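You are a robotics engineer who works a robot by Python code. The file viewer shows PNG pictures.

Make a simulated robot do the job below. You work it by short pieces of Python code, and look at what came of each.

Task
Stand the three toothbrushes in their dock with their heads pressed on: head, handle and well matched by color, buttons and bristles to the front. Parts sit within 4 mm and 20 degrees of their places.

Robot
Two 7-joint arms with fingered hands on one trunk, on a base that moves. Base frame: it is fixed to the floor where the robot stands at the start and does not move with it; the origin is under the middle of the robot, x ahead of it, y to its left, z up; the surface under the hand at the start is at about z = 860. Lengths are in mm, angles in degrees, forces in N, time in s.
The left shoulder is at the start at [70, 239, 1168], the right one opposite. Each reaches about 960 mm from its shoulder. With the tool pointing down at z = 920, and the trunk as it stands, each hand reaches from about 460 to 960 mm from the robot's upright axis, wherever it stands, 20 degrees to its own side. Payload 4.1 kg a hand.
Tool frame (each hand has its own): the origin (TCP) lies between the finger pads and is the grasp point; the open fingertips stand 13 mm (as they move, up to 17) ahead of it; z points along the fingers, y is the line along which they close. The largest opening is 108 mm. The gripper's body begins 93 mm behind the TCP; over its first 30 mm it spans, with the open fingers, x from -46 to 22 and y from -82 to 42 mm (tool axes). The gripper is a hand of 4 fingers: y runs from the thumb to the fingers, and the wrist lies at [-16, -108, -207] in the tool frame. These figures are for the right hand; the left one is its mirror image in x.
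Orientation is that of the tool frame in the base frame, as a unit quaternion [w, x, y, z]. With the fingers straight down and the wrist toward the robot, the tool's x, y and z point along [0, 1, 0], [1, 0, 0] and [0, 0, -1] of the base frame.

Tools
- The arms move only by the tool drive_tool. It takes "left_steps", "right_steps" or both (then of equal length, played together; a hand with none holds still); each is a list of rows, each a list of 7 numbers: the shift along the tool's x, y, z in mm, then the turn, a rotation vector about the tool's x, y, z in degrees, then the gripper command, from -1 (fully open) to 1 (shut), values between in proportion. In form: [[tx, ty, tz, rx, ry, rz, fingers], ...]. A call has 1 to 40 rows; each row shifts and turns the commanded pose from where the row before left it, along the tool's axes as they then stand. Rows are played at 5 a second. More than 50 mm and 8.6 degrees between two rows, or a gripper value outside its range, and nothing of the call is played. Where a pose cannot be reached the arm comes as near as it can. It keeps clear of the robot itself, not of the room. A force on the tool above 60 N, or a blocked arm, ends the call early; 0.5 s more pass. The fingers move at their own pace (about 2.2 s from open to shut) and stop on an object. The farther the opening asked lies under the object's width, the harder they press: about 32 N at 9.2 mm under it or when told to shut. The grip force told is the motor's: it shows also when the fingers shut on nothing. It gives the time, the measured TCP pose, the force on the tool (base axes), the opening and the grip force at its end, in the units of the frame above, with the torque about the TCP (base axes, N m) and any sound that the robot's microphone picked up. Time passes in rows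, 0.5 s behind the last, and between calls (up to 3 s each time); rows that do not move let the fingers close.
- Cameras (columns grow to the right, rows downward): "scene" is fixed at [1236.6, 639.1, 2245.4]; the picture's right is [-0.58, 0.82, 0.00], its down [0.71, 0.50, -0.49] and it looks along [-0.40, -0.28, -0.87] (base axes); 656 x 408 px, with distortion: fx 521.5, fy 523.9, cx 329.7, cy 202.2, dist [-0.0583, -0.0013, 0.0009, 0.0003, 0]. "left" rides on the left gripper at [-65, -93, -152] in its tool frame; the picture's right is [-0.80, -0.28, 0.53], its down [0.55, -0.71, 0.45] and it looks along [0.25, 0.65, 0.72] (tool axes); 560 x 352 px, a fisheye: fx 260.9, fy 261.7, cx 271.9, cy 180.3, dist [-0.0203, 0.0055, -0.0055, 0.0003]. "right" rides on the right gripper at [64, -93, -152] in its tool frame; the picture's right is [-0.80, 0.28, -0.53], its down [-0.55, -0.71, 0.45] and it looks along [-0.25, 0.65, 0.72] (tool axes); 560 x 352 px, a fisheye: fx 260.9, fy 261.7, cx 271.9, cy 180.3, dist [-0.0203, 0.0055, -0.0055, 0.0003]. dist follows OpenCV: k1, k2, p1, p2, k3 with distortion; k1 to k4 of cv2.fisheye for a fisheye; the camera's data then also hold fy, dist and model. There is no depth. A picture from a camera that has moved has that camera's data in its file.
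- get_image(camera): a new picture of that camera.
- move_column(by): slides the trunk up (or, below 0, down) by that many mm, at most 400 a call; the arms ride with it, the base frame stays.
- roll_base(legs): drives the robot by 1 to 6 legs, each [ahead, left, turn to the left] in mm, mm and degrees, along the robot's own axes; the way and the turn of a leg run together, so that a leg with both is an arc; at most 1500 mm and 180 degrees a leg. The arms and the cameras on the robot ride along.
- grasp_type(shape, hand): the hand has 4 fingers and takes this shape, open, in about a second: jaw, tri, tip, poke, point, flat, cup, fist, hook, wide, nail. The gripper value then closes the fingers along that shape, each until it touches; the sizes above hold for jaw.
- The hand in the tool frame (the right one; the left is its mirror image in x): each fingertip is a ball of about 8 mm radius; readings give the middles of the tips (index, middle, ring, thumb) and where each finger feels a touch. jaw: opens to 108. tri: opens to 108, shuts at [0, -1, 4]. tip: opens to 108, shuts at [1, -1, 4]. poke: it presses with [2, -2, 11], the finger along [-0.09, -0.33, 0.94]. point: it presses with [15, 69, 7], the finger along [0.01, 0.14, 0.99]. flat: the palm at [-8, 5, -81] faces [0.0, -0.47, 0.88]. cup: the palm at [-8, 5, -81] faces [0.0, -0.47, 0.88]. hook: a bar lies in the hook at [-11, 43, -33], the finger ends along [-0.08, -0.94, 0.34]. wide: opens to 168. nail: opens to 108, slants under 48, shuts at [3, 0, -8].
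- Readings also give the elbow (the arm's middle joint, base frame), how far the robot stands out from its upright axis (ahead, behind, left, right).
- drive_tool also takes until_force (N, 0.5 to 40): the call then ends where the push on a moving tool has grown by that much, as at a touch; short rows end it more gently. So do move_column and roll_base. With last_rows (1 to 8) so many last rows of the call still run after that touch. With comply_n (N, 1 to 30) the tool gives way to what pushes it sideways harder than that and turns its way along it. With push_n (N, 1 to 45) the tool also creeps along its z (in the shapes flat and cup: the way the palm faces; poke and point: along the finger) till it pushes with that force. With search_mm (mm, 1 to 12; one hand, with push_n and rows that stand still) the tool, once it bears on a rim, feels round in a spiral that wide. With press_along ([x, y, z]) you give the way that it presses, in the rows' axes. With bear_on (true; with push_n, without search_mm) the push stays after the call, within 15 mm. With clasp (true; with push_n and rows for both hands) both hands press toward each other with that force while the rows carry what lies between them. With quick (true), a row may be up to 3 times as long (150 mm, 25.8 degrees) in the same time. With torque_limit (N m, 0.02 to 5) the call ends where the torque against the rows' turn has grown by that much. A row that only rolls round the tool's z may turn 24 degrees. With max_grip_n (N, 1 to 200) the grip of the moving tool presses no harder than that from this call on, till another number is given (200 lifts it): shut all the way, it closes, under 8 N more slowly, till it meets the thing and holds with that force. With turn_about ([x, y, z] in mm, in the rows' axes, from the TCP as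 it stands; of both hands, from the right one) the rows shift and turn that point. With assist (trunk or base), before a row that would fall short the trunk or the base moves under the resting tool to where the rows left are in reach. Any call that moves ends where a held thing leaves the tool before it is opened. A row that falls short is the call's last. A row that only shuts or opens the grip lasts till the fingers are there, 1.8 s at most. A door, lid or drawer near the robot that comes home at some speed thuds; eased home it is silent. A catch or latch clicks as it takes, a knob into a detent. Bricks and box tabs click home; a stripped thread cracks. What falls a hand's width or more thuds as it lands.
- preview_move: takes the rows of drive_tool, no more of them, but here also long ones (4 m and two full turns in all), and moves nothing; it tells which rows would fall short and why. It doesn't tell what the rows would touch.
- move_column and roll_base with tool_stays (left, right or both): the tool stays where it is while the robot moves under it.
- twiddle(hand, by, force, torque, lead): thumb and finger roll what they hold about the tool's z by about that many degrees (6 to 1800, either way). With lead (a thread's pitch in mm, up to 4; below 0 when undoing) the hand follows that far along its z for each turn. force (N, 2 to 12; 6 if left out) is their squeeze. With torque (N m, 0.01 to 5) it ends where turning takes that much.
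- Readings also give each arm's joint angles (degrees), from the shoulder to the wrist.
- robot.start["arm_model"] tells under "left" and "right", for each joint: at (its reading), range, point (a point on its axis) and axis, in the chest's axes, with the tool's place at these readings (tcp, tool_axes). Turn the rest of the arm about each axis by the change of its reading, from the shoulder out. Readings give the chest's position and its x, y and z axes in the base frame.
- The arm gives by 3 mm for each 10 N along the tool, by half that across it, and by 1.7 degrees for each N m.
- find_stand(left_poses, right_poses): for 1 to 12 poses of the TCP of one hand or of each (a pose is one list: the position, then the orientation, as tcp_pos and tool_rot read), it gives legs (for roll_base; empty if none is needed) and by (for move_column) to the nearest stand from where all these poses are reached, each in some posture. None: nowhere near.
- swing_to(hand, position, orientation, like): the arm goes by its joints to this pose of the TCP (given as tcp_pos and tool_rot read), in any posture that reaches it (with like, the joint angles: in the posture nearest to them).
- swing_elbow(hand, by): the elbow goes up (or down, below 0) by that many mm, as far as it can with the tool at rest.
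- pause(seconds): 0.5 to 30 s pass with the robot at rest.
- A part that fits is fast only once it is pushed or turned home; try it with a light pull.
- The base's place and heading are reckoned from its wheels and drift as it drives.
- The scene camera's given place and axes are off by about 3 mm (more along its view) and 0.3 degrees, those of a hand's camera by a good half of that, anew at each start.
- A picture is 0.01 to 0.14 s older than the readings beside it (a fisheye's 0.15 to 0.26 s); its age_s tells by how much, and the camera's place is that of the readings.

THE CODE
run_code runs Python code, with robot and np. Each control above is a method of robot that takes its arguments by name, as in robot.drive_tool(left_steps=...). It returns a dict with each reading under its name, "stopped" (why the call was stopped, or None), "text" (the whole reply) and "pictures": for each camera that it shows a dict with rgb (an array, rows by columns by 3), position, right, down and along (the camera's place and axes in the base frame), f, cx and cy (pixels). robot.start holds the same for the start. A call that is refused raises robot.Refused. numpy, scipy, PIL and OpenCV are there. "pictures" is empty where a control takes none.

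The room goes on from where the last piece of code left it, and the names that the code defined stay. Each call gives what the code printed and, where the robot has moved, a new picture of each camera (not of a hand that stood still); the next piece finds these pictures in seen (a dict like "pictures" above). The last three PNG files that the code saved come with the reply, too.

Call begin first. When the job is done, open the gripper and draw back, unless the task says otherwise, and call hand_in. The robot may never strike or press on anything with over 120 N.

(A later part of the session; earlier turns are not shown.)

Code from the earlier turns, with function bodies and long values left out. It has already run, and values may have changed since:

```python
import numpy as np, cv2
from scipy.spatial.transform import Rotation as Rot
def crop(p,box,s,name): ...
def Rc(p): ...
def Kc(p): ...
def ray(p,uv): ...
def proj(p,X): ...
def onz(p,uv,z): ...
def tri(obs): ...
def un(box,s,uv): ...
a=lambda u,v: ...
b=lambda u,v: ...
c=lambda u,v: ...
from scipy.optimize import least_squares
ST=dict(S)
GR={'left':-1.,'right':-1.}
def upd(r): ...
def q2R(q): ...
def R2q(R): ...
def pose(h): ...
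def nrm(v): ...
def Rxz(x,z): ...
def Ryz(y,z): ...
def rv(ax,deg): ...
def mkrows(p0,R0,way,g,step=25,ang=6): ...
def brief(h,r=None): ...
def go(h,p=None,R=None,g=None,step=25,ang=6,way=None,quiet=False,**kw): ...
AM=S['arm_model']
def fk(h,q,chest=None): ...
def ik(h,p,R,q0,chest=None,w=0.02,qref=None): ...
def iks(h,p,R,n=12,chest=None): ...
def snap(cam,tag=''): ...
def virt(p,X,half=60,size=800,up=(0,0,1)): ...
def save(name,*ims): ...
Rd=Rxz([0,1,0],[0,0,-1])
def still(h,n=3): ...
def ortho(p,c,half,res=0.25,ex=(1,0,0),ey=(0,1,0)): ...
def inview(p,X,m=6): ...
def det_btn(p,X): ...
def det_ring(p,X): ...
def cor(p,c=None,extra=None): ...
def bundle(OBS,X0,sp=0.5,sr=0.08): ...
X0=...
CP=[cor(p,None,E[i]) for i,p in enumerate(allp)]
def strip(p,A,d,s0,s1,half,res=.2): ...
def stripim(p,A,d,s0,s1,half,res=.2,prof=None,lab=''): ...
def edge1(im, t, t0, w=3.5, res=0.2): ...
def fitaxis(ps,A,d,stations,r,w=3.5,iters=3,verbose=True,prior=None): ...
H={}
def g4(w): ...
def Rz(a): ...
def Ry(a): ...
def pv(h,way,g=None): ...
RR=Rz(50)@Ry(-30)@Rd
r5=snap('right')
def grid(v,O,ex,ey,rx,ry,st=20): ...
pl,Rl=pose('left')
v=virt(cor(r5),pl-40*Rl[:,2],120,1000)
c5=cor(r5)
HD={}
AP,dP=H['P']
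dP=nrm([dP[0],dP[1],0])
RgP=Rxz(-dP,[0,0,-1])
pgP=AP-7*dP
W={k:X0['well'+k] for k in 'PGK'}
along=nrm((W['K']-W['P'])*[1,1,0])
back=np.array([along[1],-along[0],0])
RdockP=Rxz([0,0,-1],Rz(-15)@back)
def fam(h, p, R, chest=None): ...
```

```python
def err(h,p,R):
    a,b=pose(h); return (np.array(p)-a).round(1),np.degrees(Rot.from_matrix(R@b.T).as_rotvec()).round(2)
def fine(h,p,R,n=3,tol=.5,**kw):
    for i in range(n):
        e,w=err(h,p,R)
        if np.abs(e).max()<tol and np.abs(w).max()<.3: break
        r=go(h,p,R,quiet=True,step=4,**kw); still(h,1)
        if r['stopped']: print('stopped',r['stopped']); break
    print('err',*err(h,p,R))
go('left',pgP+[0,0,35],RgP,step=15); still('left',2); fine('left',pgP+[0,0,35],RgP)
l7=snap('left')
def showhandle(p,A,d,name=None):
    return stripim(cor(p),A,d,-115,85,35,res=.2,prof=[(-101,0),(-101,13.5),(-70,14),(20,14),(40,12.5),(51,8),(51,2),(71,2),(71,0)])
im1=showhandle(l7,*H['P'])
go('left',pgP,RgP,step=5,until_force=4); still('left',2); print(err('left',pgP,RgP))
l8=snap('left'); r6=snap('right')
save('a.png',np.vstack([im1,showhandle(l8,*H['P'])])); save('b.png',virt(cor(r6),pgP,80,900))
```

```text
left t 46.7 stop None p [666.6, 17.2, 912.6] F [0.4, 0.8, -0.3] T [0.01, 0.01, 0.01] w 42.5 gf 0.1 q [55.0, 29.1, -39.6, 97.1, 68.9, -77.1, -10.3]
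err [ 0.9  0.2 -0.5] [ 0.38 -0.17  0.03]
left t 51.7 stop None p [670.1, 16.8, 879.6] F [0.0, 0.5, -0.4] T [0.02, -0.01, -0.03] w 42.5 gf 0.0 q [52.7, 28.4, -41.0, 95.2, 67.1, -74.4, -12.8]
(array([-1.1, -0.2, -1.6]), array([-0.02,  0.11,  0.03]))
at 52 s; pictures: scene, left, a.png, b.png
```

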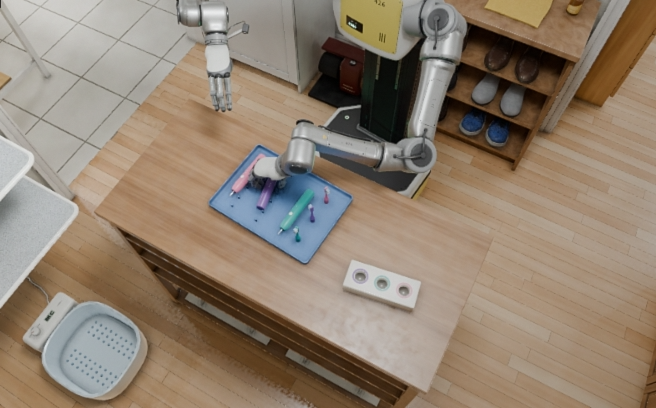

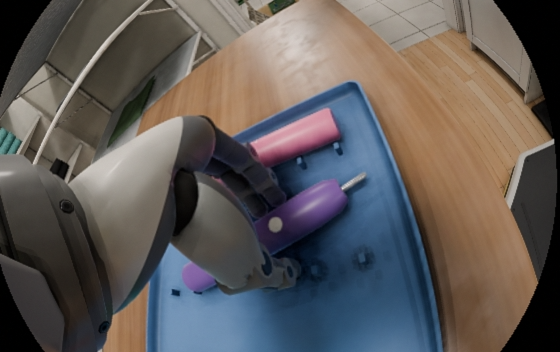

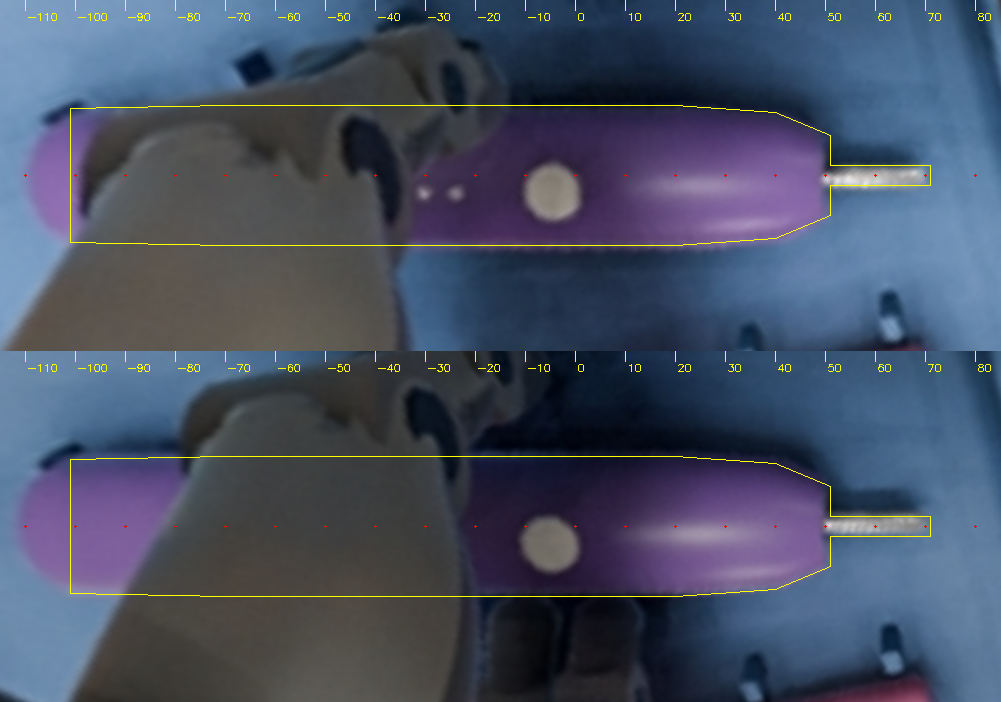

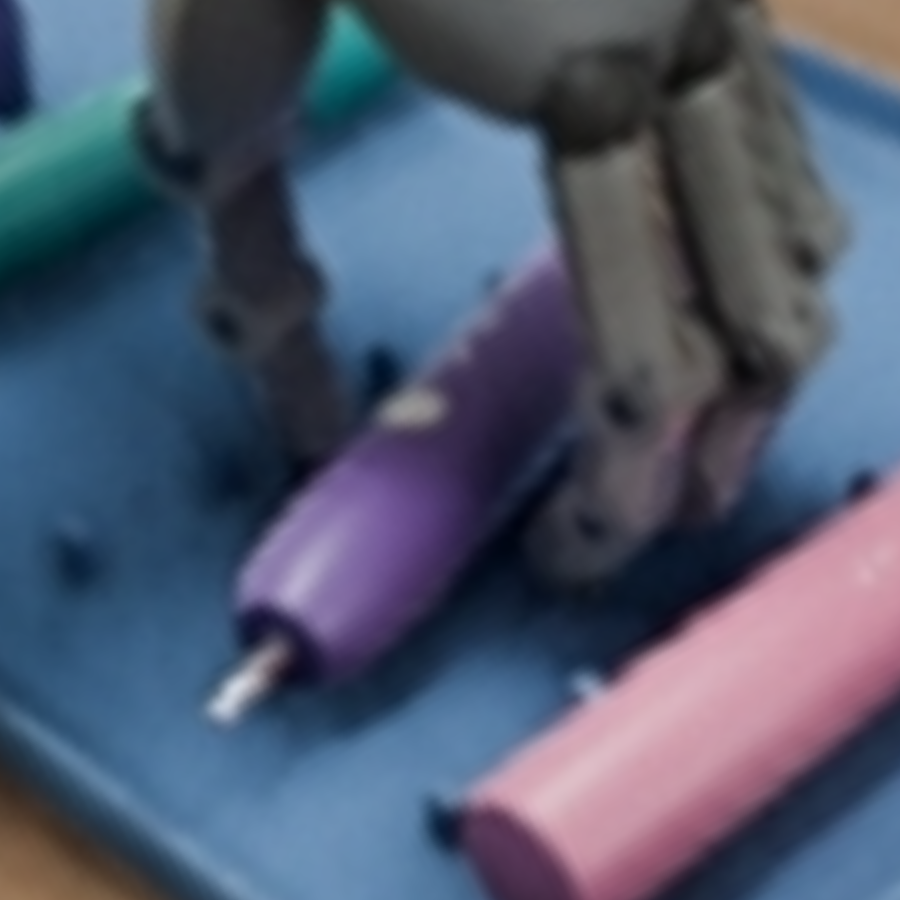

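```python
p,R=pose('left')
go('left',p+[0,0,-2],R,step=1,until_force=3); still('left',2); print(err('left',pgP,RgP))
def grip(h,g,n=1,**kw):
    GR[h]=g; r=upd(robot.drive_tool(**{h+'_steps':[[0,0,0,0,0,0,g]]*n},**kw)); brief(h,r); print(r[h+'_fingertips']); return r
r=grip('left',1.0,4,max_grip_n=22)
print(r['text'])
p,R=pose('left')
go('left',p+[0,0,40],R,step=6); still('left',3); brief('left')
l9=snap('left'); r7=snap('right'); save('b.png',virt(cor(r7),pgP+[0,0,30],110,900))
```

```text
left t 53.0 stop None p [670.4, 17.0, 877.0] F [0.2, -0.5, 1.1] T [-0.03, -0.04, 0.0] w 42.6 gf 0.1 q [52.5, 28.4, -41.1, 95.3, 67.0, -74.3, -12.8]
   > left_touch: [-, [14.0, 29.5, 12.4], -, -]
(array([-1.4, -0.5,  1.2]), array([-0.02,  0.11,  0.03]))
left t 54.8 stop None p [670.5, 17.1, 877.0] F [-0.2, 0.4, 2.9] T [0.08, 0.03, -0.02] w 20.7 gf 21.8 q [52.7, 28.4, -41.1, 95.2, 67.1, -74.4, -12.8]
   > left_mean force: [-0.13, 0.12, 2.29]
   > left_touch: [[-9.0, 11.8, 4.5], [9.4, 11.5, 3.1], [26.6, 12.4, 0.9], [-0.5, -19.5, 6.7]]
   > right_mean force: [0.12, 0.11, 0.04]
[[-8.8, 15.7, 4.7], [10.1, 17.0, 4.4], [27.3, 18.2, 1.4], [0.7, -22.0, 3.2]]
time: 54.8
left_tcp_pos: [670.5, 17.1, 877.0]
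left_tool_rot: [-0.001, 0.987, 0.158, 0.001]
left_contact_force: [-0.2, 0.4, 2.9]
left_mean force: [-0.13, 0.12, 2.29]
left_torque: [0.08, 0.03, -0.02]
left_gripper_width: 20.7
left_finger_force: 21.8
left_shape: jaw
left_fingertips: [[-8.8, 15.7, 4.7], [10.1, 17.0, 4.4], [27.3, 18.2, 1.4], [0.7, -22.0, 3.2]]
left_touch: [[-9.0, 11.8, 4.5], [9.4, 11.5, 3.1], [26.6, 12.4, 0.9], [-0.5, -19.5, 6.7]]
left_joint angles: [52.7, 28.4, -41.1, 95.2, 67.1, -74.4, -12.8]
left_elbow: [402.7, 350.4, 994.9]
right_tcp_pos: [579.9, -200.4, 1040.8]
right_tool_rot: [0.074, 0.417, 0.892, 0.158]
right_contact_force: [-0.2, -0.1, -0.6]
right_mean force: [0.12, 0.11, 0.04]
right_torque: [0.0, -0.01, -0.01]
right_gripper_width: 107.8
right_finger_force: 0.1
right_shape: jaw
right_fingertips: [[9.2, 60.7, 4.5], [-10.2, 61.7, 4.9], [-28.0, 61.9, 0.2], [-6.9, -61.0, 2.2]]
right_joint angles: [62.8, 84.7, -58.5, 116.5, -95.3, 30.9, -167.4]
right_elbow: [248.9, -583.4, 1225.2]
left joints allow a turn about the tool's z of: [100.0, -120.0]
trunk travel left (down, up): [-679.0, 261.0]
robot x, y, heading: [-0.1, 3.4, -0.1]
stands out: [726.0, 289.0, 429.0, 660.0]
chest position: [4.9, -0.3, 1172.6]
chest axes: [[1.0, -0.0001, -0.004], [0.0001, 1.0, 0.0012], [0.004, -0.0012, 1.0]]
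left t 56.7 stop None p [668.7, 19.2, 916.3] F [-0.2, 0.0, -0.9] T [0.0, 0.01, -0.03] w 18.8 gf 22.1 q [55.3, 29.4, -39.5, 97.0, 69.2, -77.3, -10.5]
   > left_touch: [[-8.9, 10.8, 3.1], [10.3, 11.1, 2.4], [26.4, 11.7, 0.6], [1.0, -13.8, 2.5]]
left t 57.8 stop None p [669.2, 18.7, 916.4] F [0.0, 0.0, -1.2] T [-0.01, 0.0, -0.02] w 18.1 gf 21.9 q [55.4, 29.4, -39.7, 97.1, 68.8, -77.3, -10.4]
   > left_mean force: [-0.18, -0.02, -0.86]
   > left_touch: [[-9.0, 11.1, 3.2], [9.6, 11.0, 2.0], [26.3, 12.4, -0.6], [0.9, -14.1, 1.7]]
   > right_mean force: [-0.19, -0.19, -0.24]
at 58 s; pictures: scene, left, b.png
```

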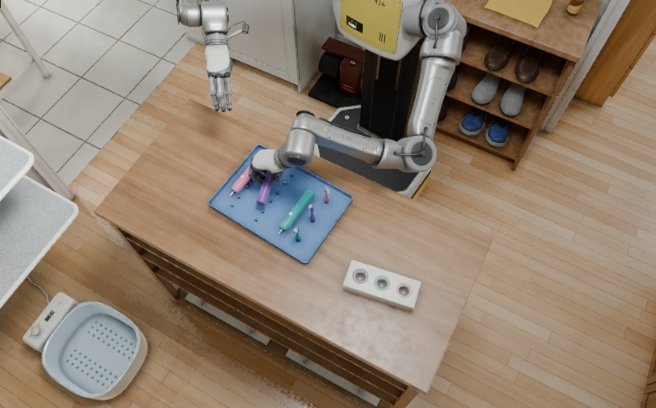

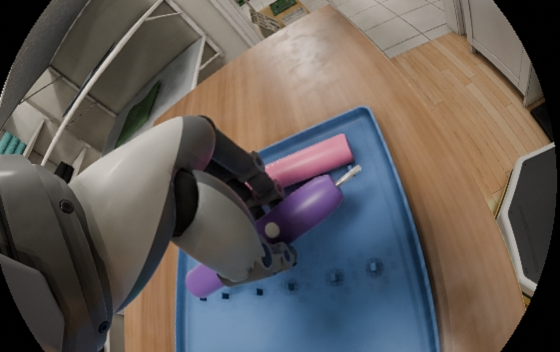

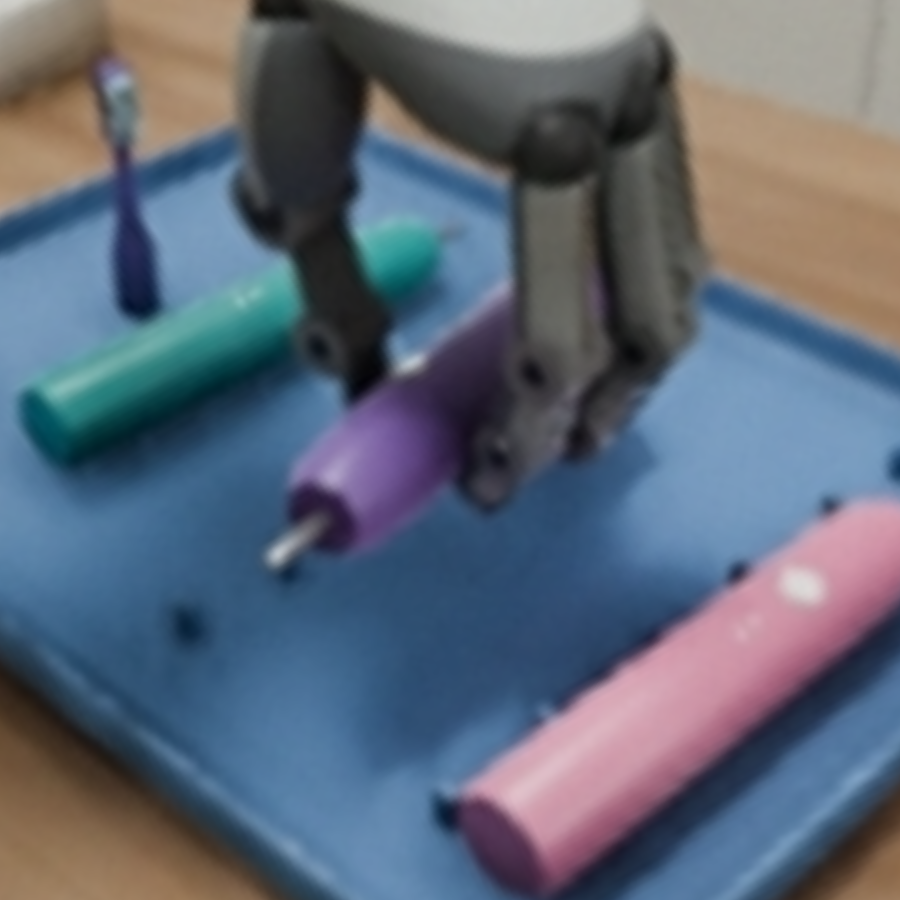

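```python
r=upd(robot.pause(seconds=2)); brief('left',r); print(r['left_fingertips'])
def totool(p,h='left'):
    # picture expressed in the tool frame of hand h
    c=dict(cor(p)); t,R=p['L'] if h=='left' else p['Rt']
    c['position']=R.T@(c['position']-t)
    for k in ['right','down','along']: c[k]=R.T@c[k]
    return c
l10=snap('left'); r8=snap('right')
PROF=[(-101,0),(-101,13.5),(-70,14),(20,14),(40,12.5),(50,9),(50,2),(70,2),(70,0)]
def sh(c,A,d,lab=''): return stripim(c,A,d,-115,85,25,res=.2,prof=PROF,lab=lab)
A0=np.array([-7,0,0.]); d0=np.array([-1,0,0.])
save('a.png',np.vstack([sh(totool(p),A0,d0) for p in [l9,l10,r7,r8]]))
```

```text
left t 59.8 stop None p [669.2, 18.7, 916.4] F [0.2, -1.0, -1.8] T [-0.01, 0.05, -0.01] w 18.2 gf 21.9 q [55.4, 29.4, -39.7, 97.1, 68.8, -77.3, -10.4]
   > left_mean force: [0.04, -0.1, -1.06]
   > left_touch: [[-8.6, 10.6, 1.7], [9.9, 11.0, 2.3], [27.3, 12.1, 0.2], [1.5, -13.5, 1.4]]
   > right_mean force: [-0.02, -0.17, -0.07]
[[-8.0, 15.3, 4.2], [9.7, 15.6, 4.0], [28.7, 16.4, 0.3], [0.9, -18.6, 3.2]]
at 60 s; pictures: scene, a.png
```

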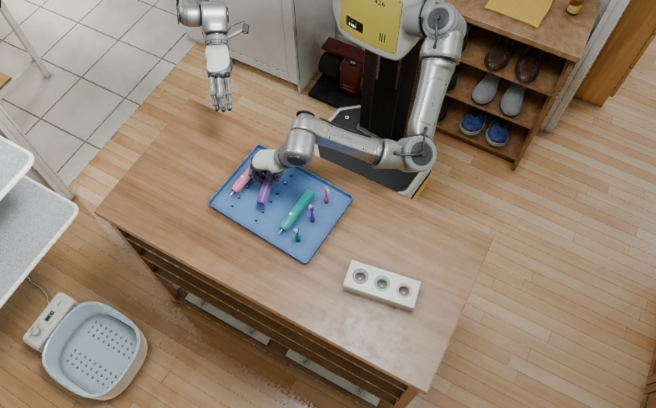

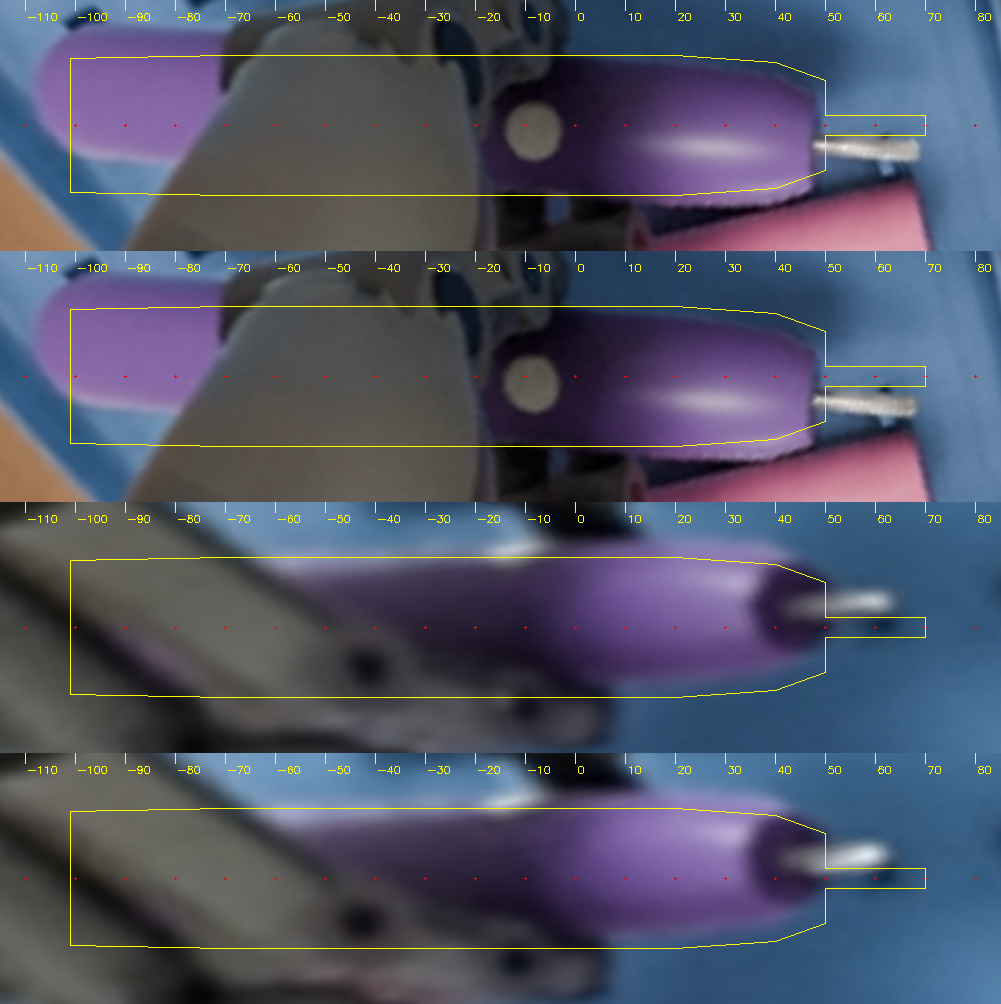

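```python
p,R=pose('left')
go('left',way=[([670,40,1090],RgP),([680,200,1100],Rz(-20)@Rd),([720,260,1090],RdockP)],step=20,ang=5)
still('left')
CAMT={'right':np.array([64,-93,-152.]),'left':np.array([-65,-93,-152.])}
RR2=Rz(85)@Ry(-35)@Rd; pr2=np.array([690,-50,1130])-RR2@CAMT['right']; print(pr2)
pv('right',[(pr2,RR2)])
```

```text
left t 69.8 stop stopped in row 6 (left hand): the held thing left the tool; the commanded pose is now the measured one p [713.7, 253.8, 1092.5] F [0.1, 1.1, 0.2] T [-0.02, -0.01, -0.03] w 1.8 gf 0.1 q [27.4, 12.5, -17.9, 110.7, -46.4, -71.4, 125.7]
   > heard: thud
[ 767.995  107.165 1058.831]
right hand would fall short: row 1, 2, 3, 4, 5, 6, 7, 8, 9, 10 (row 1: joint 7 at its end (1 is at the shoulder); short by 4.0 mm and 1.0 degrees; another posture of the arm reaches the last pose; with assist the robot looks for a place from which the rows are in reach)
right fingertips at the last pose, as now bent (base frame): [[762.0, 162.0, 1090.0], [781.0, 161.0, 1091.0], [799.0, 158.0, 1094.0], [770.0, 60.0, 1022.0]]
at 71 s; pictures: scene, left
```

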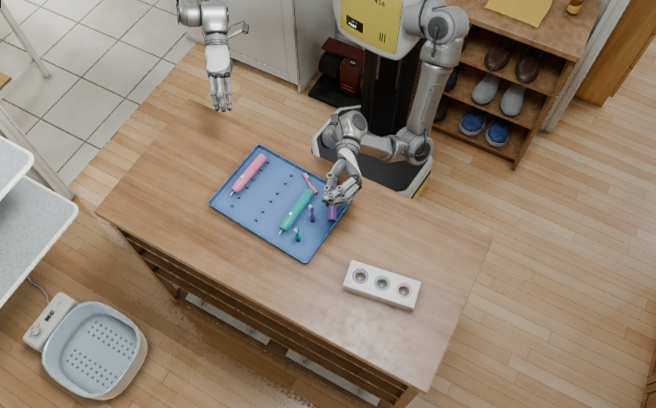

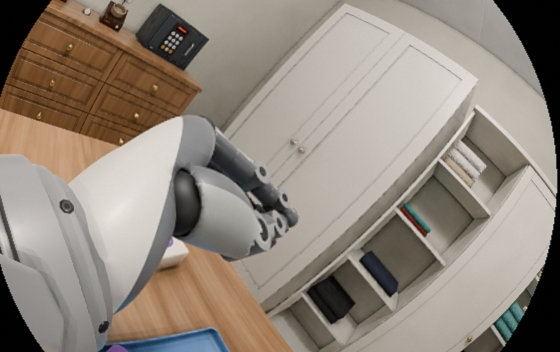

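```python
s1=snap('scene'); r9=snap('right')
save('a.png',virt(cor(s1),[660,180,880],170,1000))
save('b.png',virt(cor(r9),[660,180,900],170,1000))
print(ST['text'])
```

```text
time: 70.9
left_tcp_pos: [714.0, 253.5, 1092.2]
left_tool_rot: [0.657, 0.116, 0.745, 0.006]
left_contact_force: [0.5, -0.1, -0.5]
left_mean force: [-0.25, 0.14, -0.33]
left_torque: [0.01, -0.02, -0.01]
left_gripper_width: 0.0
left_finger_force: 21.6
left_shape: jaw
left_fingertips: [[-11.3, 7.5, 5.1], [10.9, -0.7, 1.5], [27.7, 4.0, 0.8], [-3.5, 5.5, -1.2]]
left_joint angles: [27.4, 12.4, -17.9, 110.7, -46.4, -71.4, 125.6]
left_elbow: [281.2, 293.8, 853.8]
right_tcp_pos: [579.9, -200.1, 1040.9]
right_tool_rot: [0.075, 0.417, 0.892, 0.157]
right_contact_force: [0.0, 0.2, -0.7]
right_mean force: [0.12, 0.06, -0.14]
right_torque: [0.0, -0.01, 0.01]
right_gripper_width: 107.8
right_finger_force: 0.1
right_shape: jaw
right_fingertips: [[9.2, 60.7, 4.5], [-10.2, 61.7, 4.9], [-28.0, 61.9, 0.2], [-6.9, -61.0, 2.2]]
right_joint angles: [62.8, 84.6, -58.6, 116.5, -95.3, 30.9, -167.4]
right_elbow: [249.0, -582.6, 1222.9]
left joints allow a turn about the tool's z of: [230.0, -100.0]
trunk travel left (down, up): [-679.0, 261.0]
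robot x, y, heading: [-0.1, 3.4, -0.1]
stands out: [733.0, 289.0, 363.0, 659.0]
chest position: [4.3, -0.4, 1171.8]
chest axes: [[1.0, 0.0, -0.0036], [0.0, 1.0, 0.001], [0.0036, -0.001, 1.0]]
at 71 s; pictures: a.png, b.png
```

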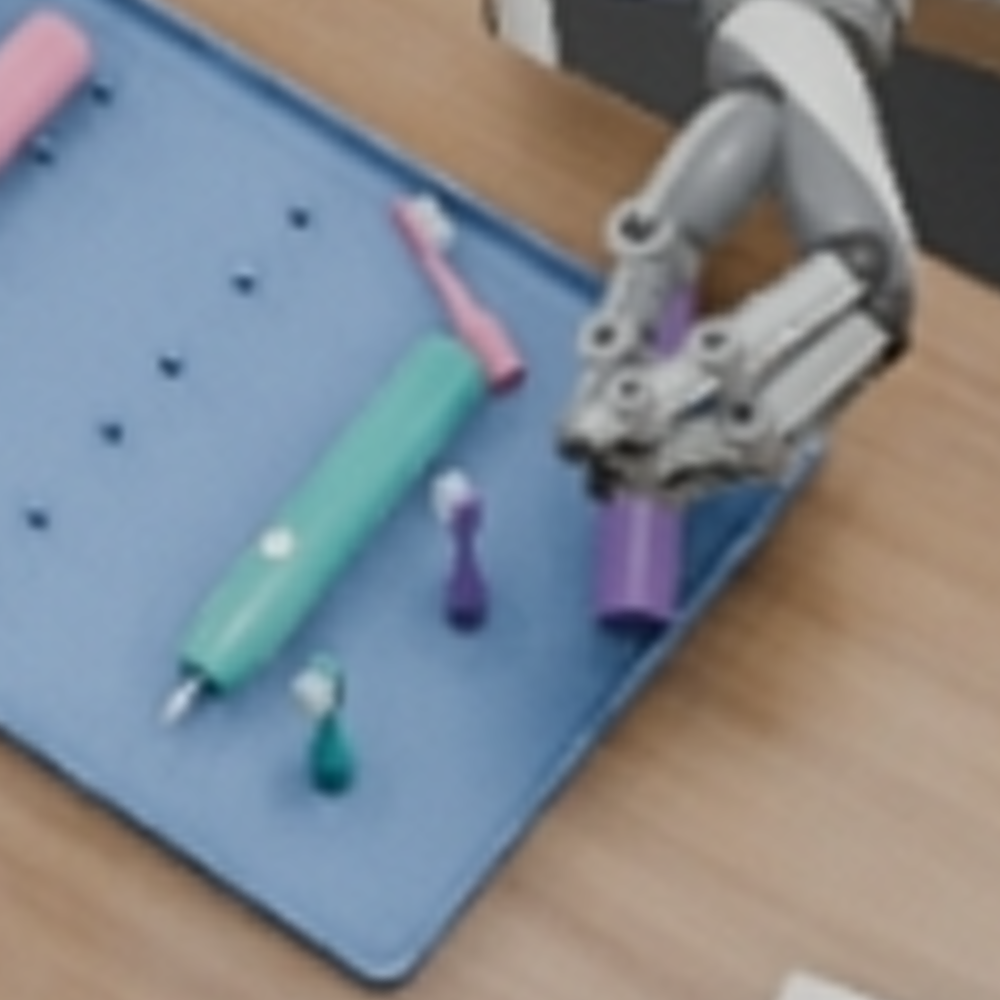

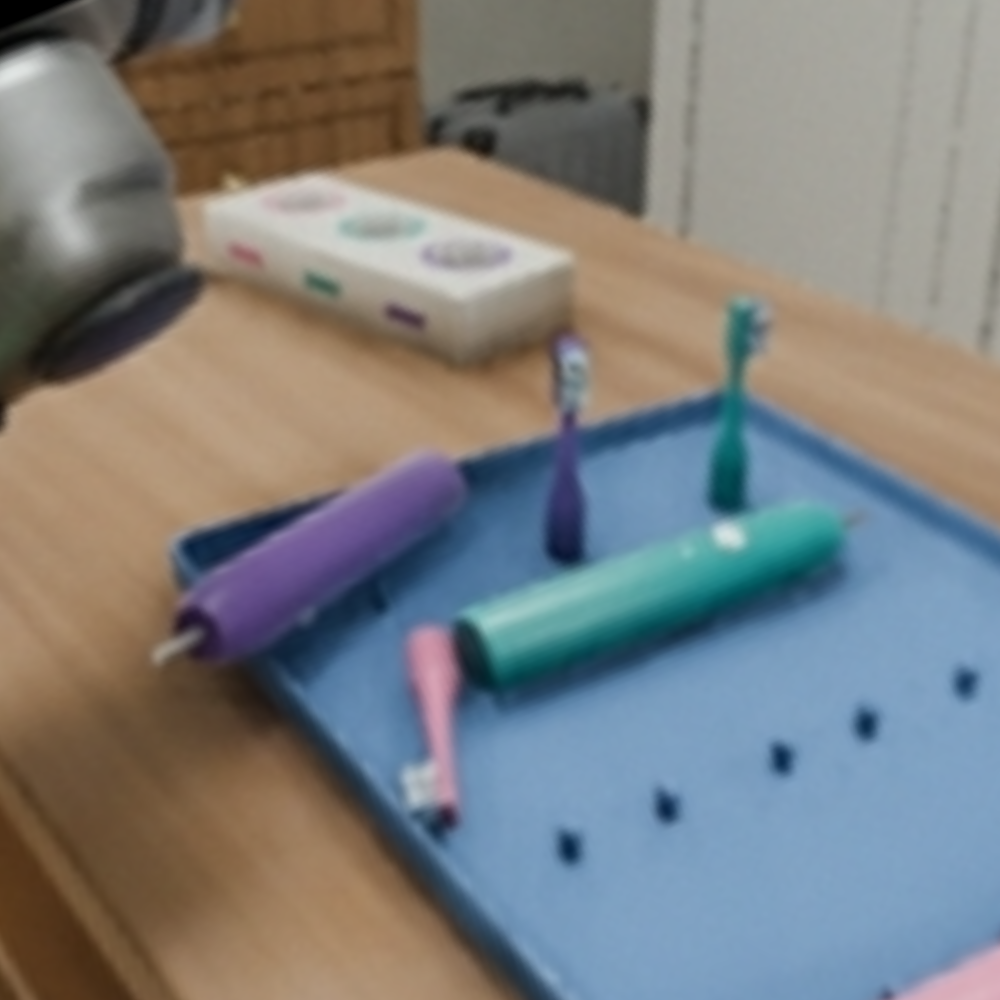

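```python
def strippt(c,A,d,s,t,s0=-115,s1=85):
    d=nrm(d); n=nrm(np.cross(d,np.array(A)+d*(s0+s1)/2-c['position'])); return (c,proj(c,np.array(A)+s*d+t*n))
cl,cr=totool(l10),totool(r8)
f=lambda c,u,v,row:strippt(c,A0,d0,-115+u*.2,-25+(v-251*row)*.2)
print('tip',tri([f(cl,915,406,1),f(cr,878,854,3)]))
print('base',tri([f(cl,815,399,1),f(cr,790,860,3)]))
print('btn',tri([f(cl,532,384,1),f(cr,515,801,3)]))
O=np.zeros(3)
save('a.png',virt(totool(l8),O,50,700,up=(0,0,-1)),virt(cl,O,50,700,up=(0,0,-1)))
save('b.png',virt(totool(r6),O,50,700,up=(0,0,-1)),virt(cr,O,50,700,up=(0,0,-1)))
```

```text
tip (array([-74.505,   0.974,  -9.46 ]), [[-0.2, -0.0], [-0.1, 0.0]])
base (array([-55.379,   0.761,  -7.116]), [[0.1, 0.0], [0.0, -0.0]])
btn (array([ -4.383,  -7.453, -15.325]), [[-0.7, -0.1], [-0.3, 0.1]])
at 71 s; pictures: a.png, b.png
```

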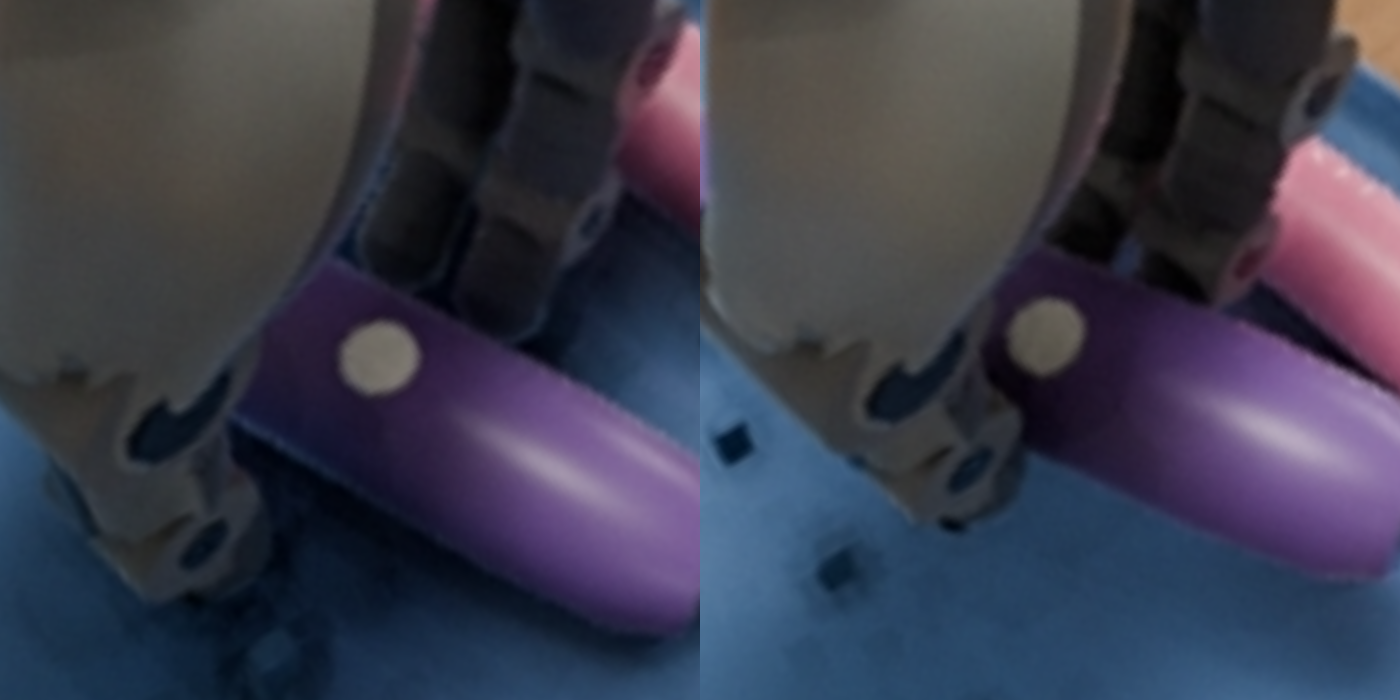

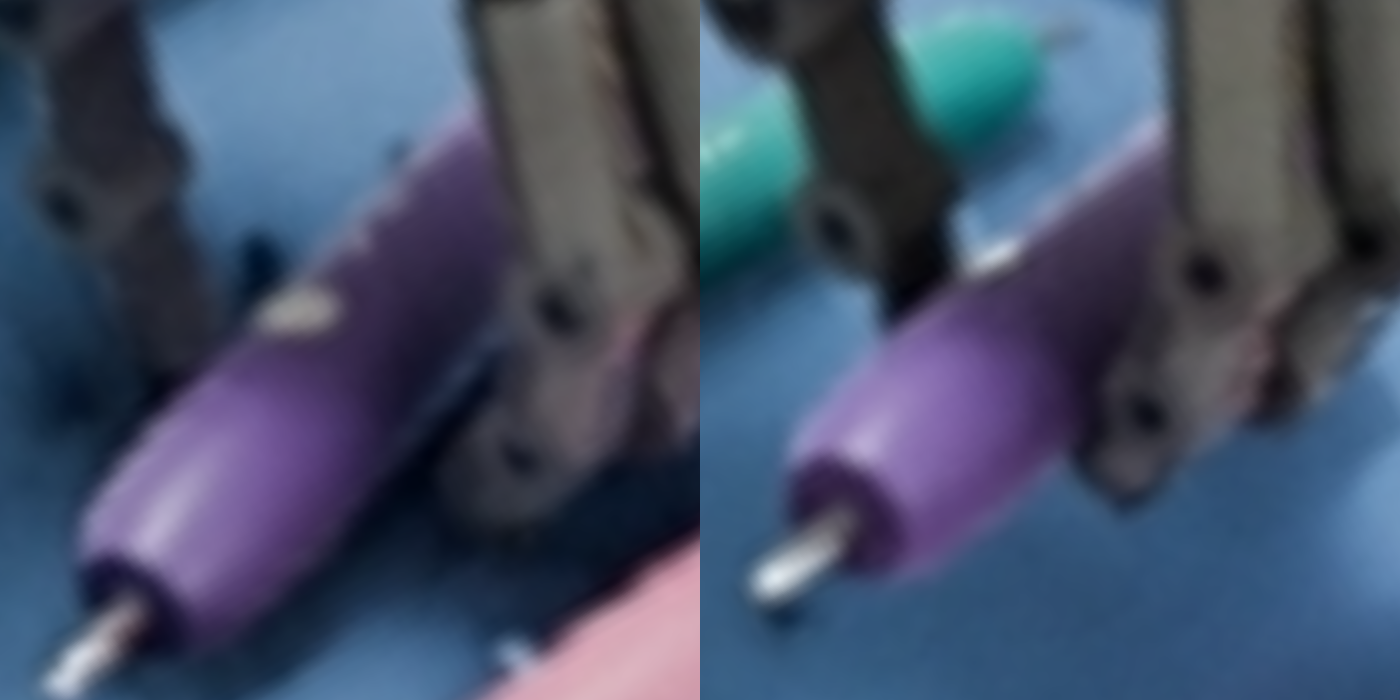

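```python
grip('left',g4(50))
go('left',way=[([680,280,1110],Rz(-20)@Rd),([640,290,1030],Rz(-20)@Rd)],step=20,ang=6); still('left'); l11=snap('left')
go('left',[680,250,1020],Rz(-20)@Ry(15)@Rd); still('left'); l12=snap('left')
save('a.png',virt(cor(l11),[610,180,875],120,1100,up=(1,0,0)))
save('b.png',virt(cor(l12),[610,180,875],120,1100,up=(1,0,0)))
```

```text
left t 72.1 stop None p [714.0, 253.5, 1092.2] F [-0.7, -0.4, -0.6] T [-0.03, 0.0, 0.02] w 48.8 gf 0.1 q [27.4, 12.4, -17.9, 110.7, -46.4, -71.4, 125.6]
   > left_mean force: [0.15, 0.05, -0.11]
   > right_mean force: [-0.04, 0.11, -0.17]
[[-8.2, 32.5, 4.7], [10.7, 31.8, 3.5], [28.2, 33.2, -0.3], [3.2, -33.7, 3.6]]
left t 78.2 stop None p [639.8, 289.4, 1031.0] F [1.0, -0.7, 0.4] T [-0.02, 0.04, 0.01] w 48.9 gf 0.1 q [46.7, 65.0, -29.1, 120.0, 64.8, -80.0, 35.3]
left t 80.1 stop None p [679.8, 250.0, 1018.6] F [-0.4, -0.3, -0.2] T [-0.02, -0.01, 0.03] w 48.9 gf 0.1 q [61.5, 53.9, -39.4, 102.3, 70.6, -92.6, 32.2]
at 81 s; pictures: scene, left, a.png, b.png
```

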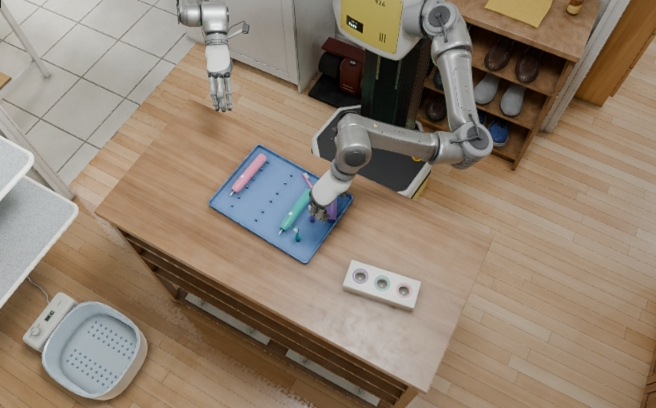

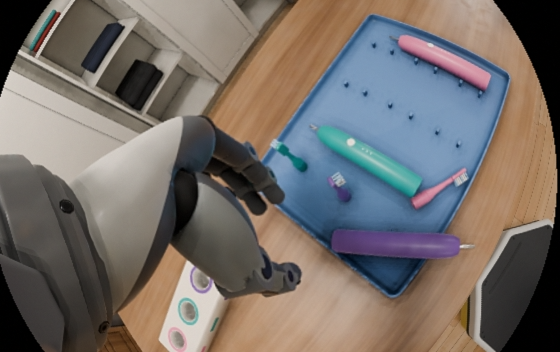

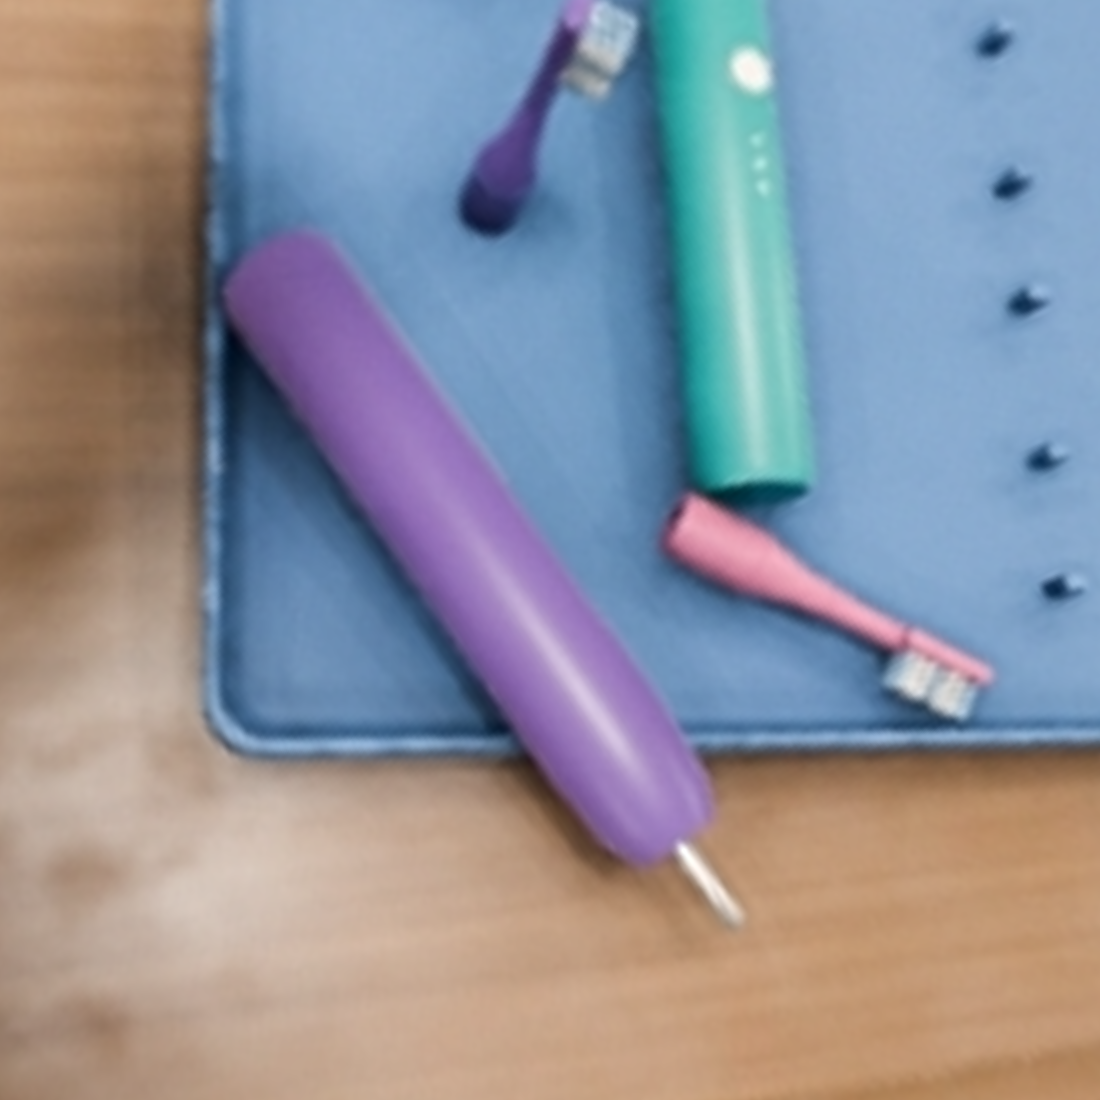

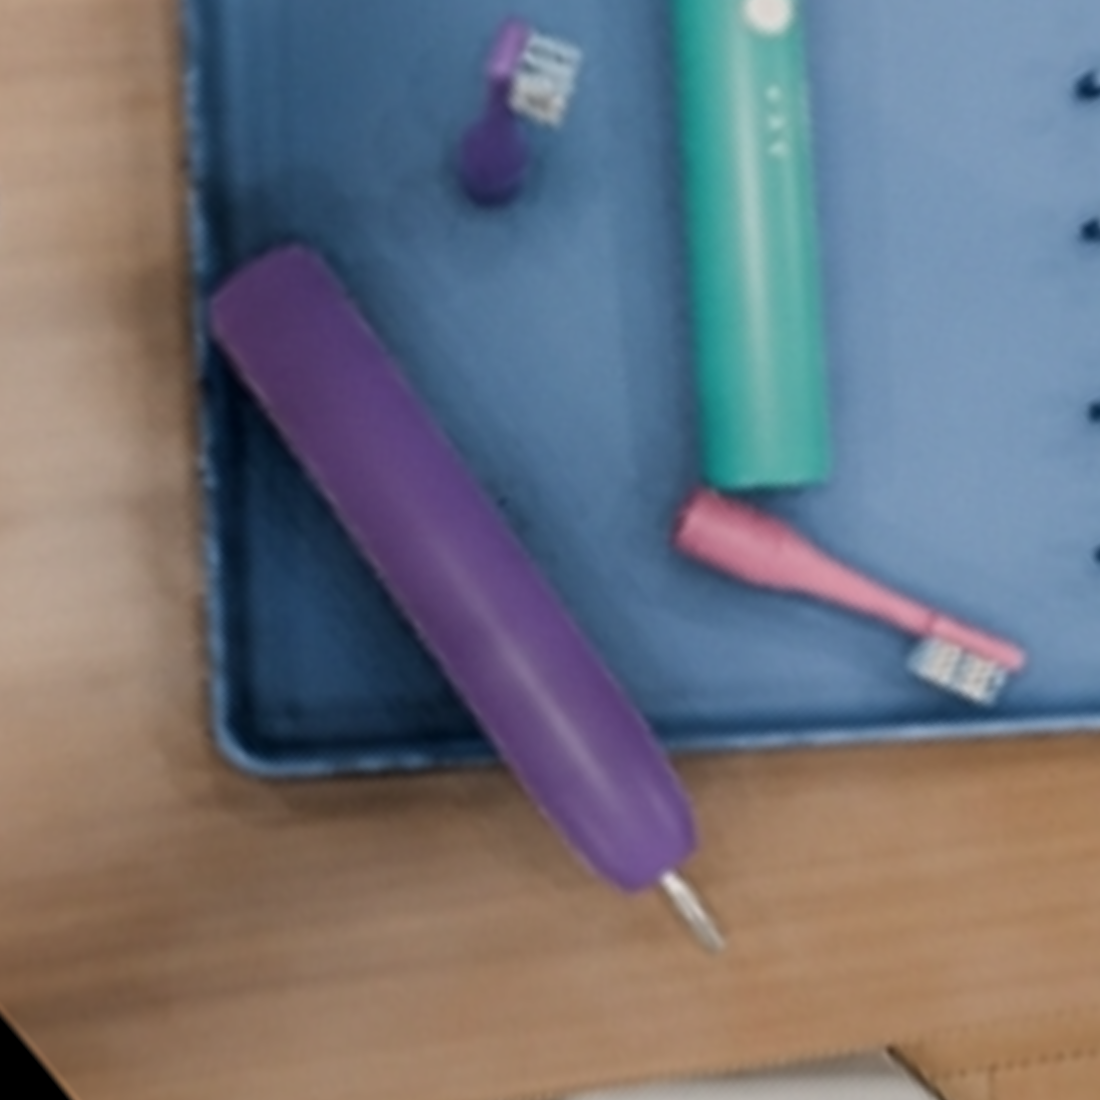

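```python
v1=virt(cor(l11),[610,180,875],120,1100,up=(1,0,0)); v2=virt(cor(l12),[610,180,875],120,1100,up=(1,0,0)); v3=virt(cor(r9),[660,180,900],170,1000)
T=tri([(v1,(740,922)),(v2,(721,947)),(v3,(158,658))]); print(T)
B=tri([(v1,(678,843)),(v2,(666,875)),(v3,(200,634))]); print(B)
print('btn',onz(v3,(307,615),874), 'peg',tri([(v2,(502,498)),(v3,(376,590))]))
d=nrm(T[0]-B[0]); A=T[0]-70*d
Pn=fitaxis([cor(l11),cor(l12),cor(r9)],A,nrm([d[0],d[1],0]),[-85,-70,-55,-40,-25,-10,5,20],14,w=5)
save('a.png',np.vstack([sh(cor(p),*Pn) for p in [l11,l12,r9]]))
```

```text
(array([529.559, 146.949, 897.091]), [[1.0, 8.3], [-1.1, -4.4], [2.5, -1.2]])
(array([544.848, 158.044, 894.361]), [[3.3, 8.0], [-2.0, -9.1], [-1.1, -1.2]])
btn [588.797 182.591 874.   ] peg (array([619.686, 190.976, 870.47 ]), [[-3.3, 8.2], [5.6, -0.6]])
A [586.163 186.948 889.429] d [-0.818 -0.561  0.129] res [-0.26  0.61 -0.29] sd 0.55 width [28.8 28.7 29.1 29.  29.2 28.9 29.6 28.7]
at 81 s; pictures: a.png
```

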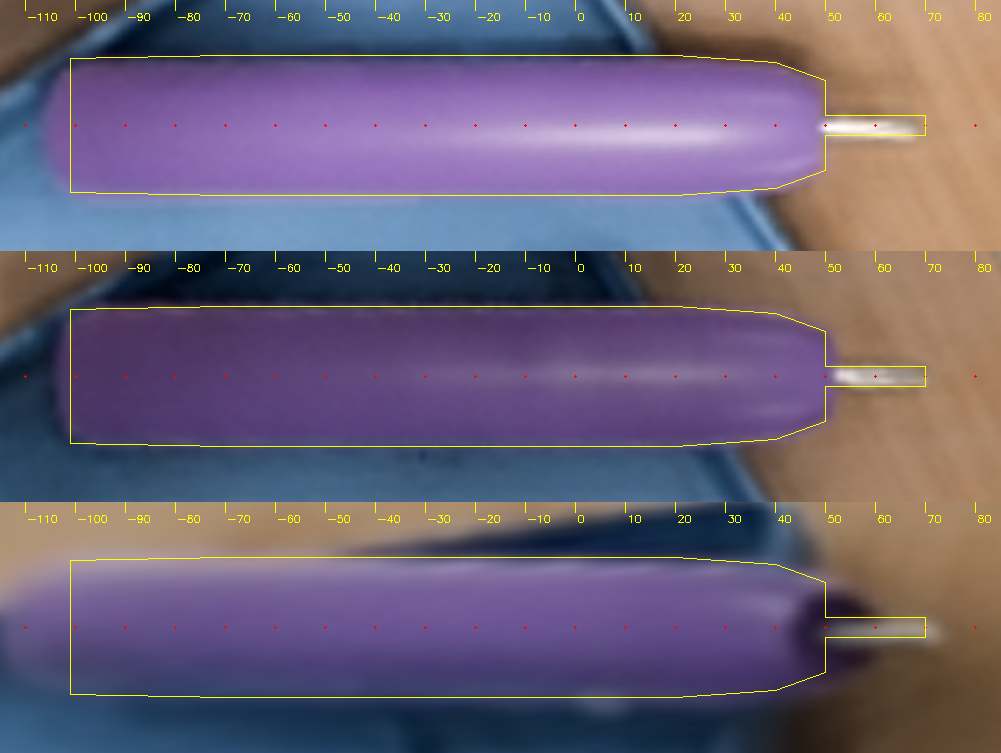

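```python
go('left',[660,130,1030],Rz(-40)@Rd); still('left')
ims=[]
for shp,w in [('tri',28),('tip',14),('nail',14),('tri',14)]:
    upd(robot.grasp_type(shape=shp,hand='left')); grip('left',g4(w),3)
    p=snap('right'); c=totool(p); v=virt(c,[0,0,-40],100,600,up=(0,0,-1)); ims.append(grid(v,np.zeros(3),np.array([0,1.,0]),np.array([0,0,1.]),(-80,80),(-120,20)))
print(c['position'])
save('a.png',np.vstack([np.hstack(ims[:2]),np.hstack(ims[2:])]))
```

```text
left t 82.5 stop None p [660.4, 126.9, 1031.2] F [0.4, 0.5, 0.0] T [-0.01, 0.01, 0.0] w 49.0 gf 0.1 q [59.1, 47.9, -38.3, 114.0, 64.8, -81.3, 27.0]
left t 86.3 stop None p [660.5, 126.7, 1031.3] F [0.3, 0.1, -0.6] T [0.01, -0.01, -0.01] w 27.5 gf 0.2 q [59.1, 47.9, -38.3, 114.0, 64.9, -81.3, 27.1]
   > left_mean force: [0.1, 0.01, -0.14]
   > right_mean force: [-0.01, -0.01, 0.14]
[[-8.7, 21.3, 4.8], [9.5, 20.9, 4.0], [27.2, -7.0, -60.0], [0.3, -22.6, 3.3]]
left t 90.4 stop None p [660.5, 126.7, 1031.3] F [0.0, 0.8, 0.4] T [-0.03, -0.02, -0.04] w 12.4 gf 0.1 q [59.1, 47.9, -38.3, 114.0, 64.9, -81.3, 27.1]
   > left_mean force: [0.02, -0.04, -0.08]
   > right_mean force: [-0.12, -0.03, -0.07]
[[-0.9, 14.2, 3.8], [9.6, -4.0, -51.0], [27.0, -7.1, -58.1], [-0.6, -15.0, 2.7]]
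left t 94.2 stop None p [660.5, 126.7, 1031.3] F [-0.1, 0.0, 0.2] T [0.02, -0.03, -0.02] w 13.8 gf 0.0 q [59.1, 47.9, -38.3, 114.0, 64.9, -81.3, 27.1]
   > left_mean force: [0.03, -0.11, 0.11]
   > right_mean force: [-0.11, 0.04, -0.19]
[[-1.9, 14.4, -6.2], [8.7, -4.1, -50.8], [27.0, -7.9, -58.8], [-0.7, -16.3, -9.0]]
left t 97.9 stop None p [660.5, 126.7, 1031.3] F [-0.4, -0.4, -0.3] T [-0.02, 0.0, 0.0] w 15.7 gf 0.1 q [59.1, 47.9, -38.3, 114.0, 64.9, -81.3, 27.1]
   > left_mean force: [0.09, 0.07, 0.06]
   > right_mean force: [0.06, 0.12, -0.13]
[[-9.3, 13.9, 4.5], [10.1, 15.2, 3.7], [27.1, -8.2, -58.4], [0.4, -15.3, 2.5]]
[-428.9     57.211 -122.255]
at 98 s; pictures: scene, left, a.png
```

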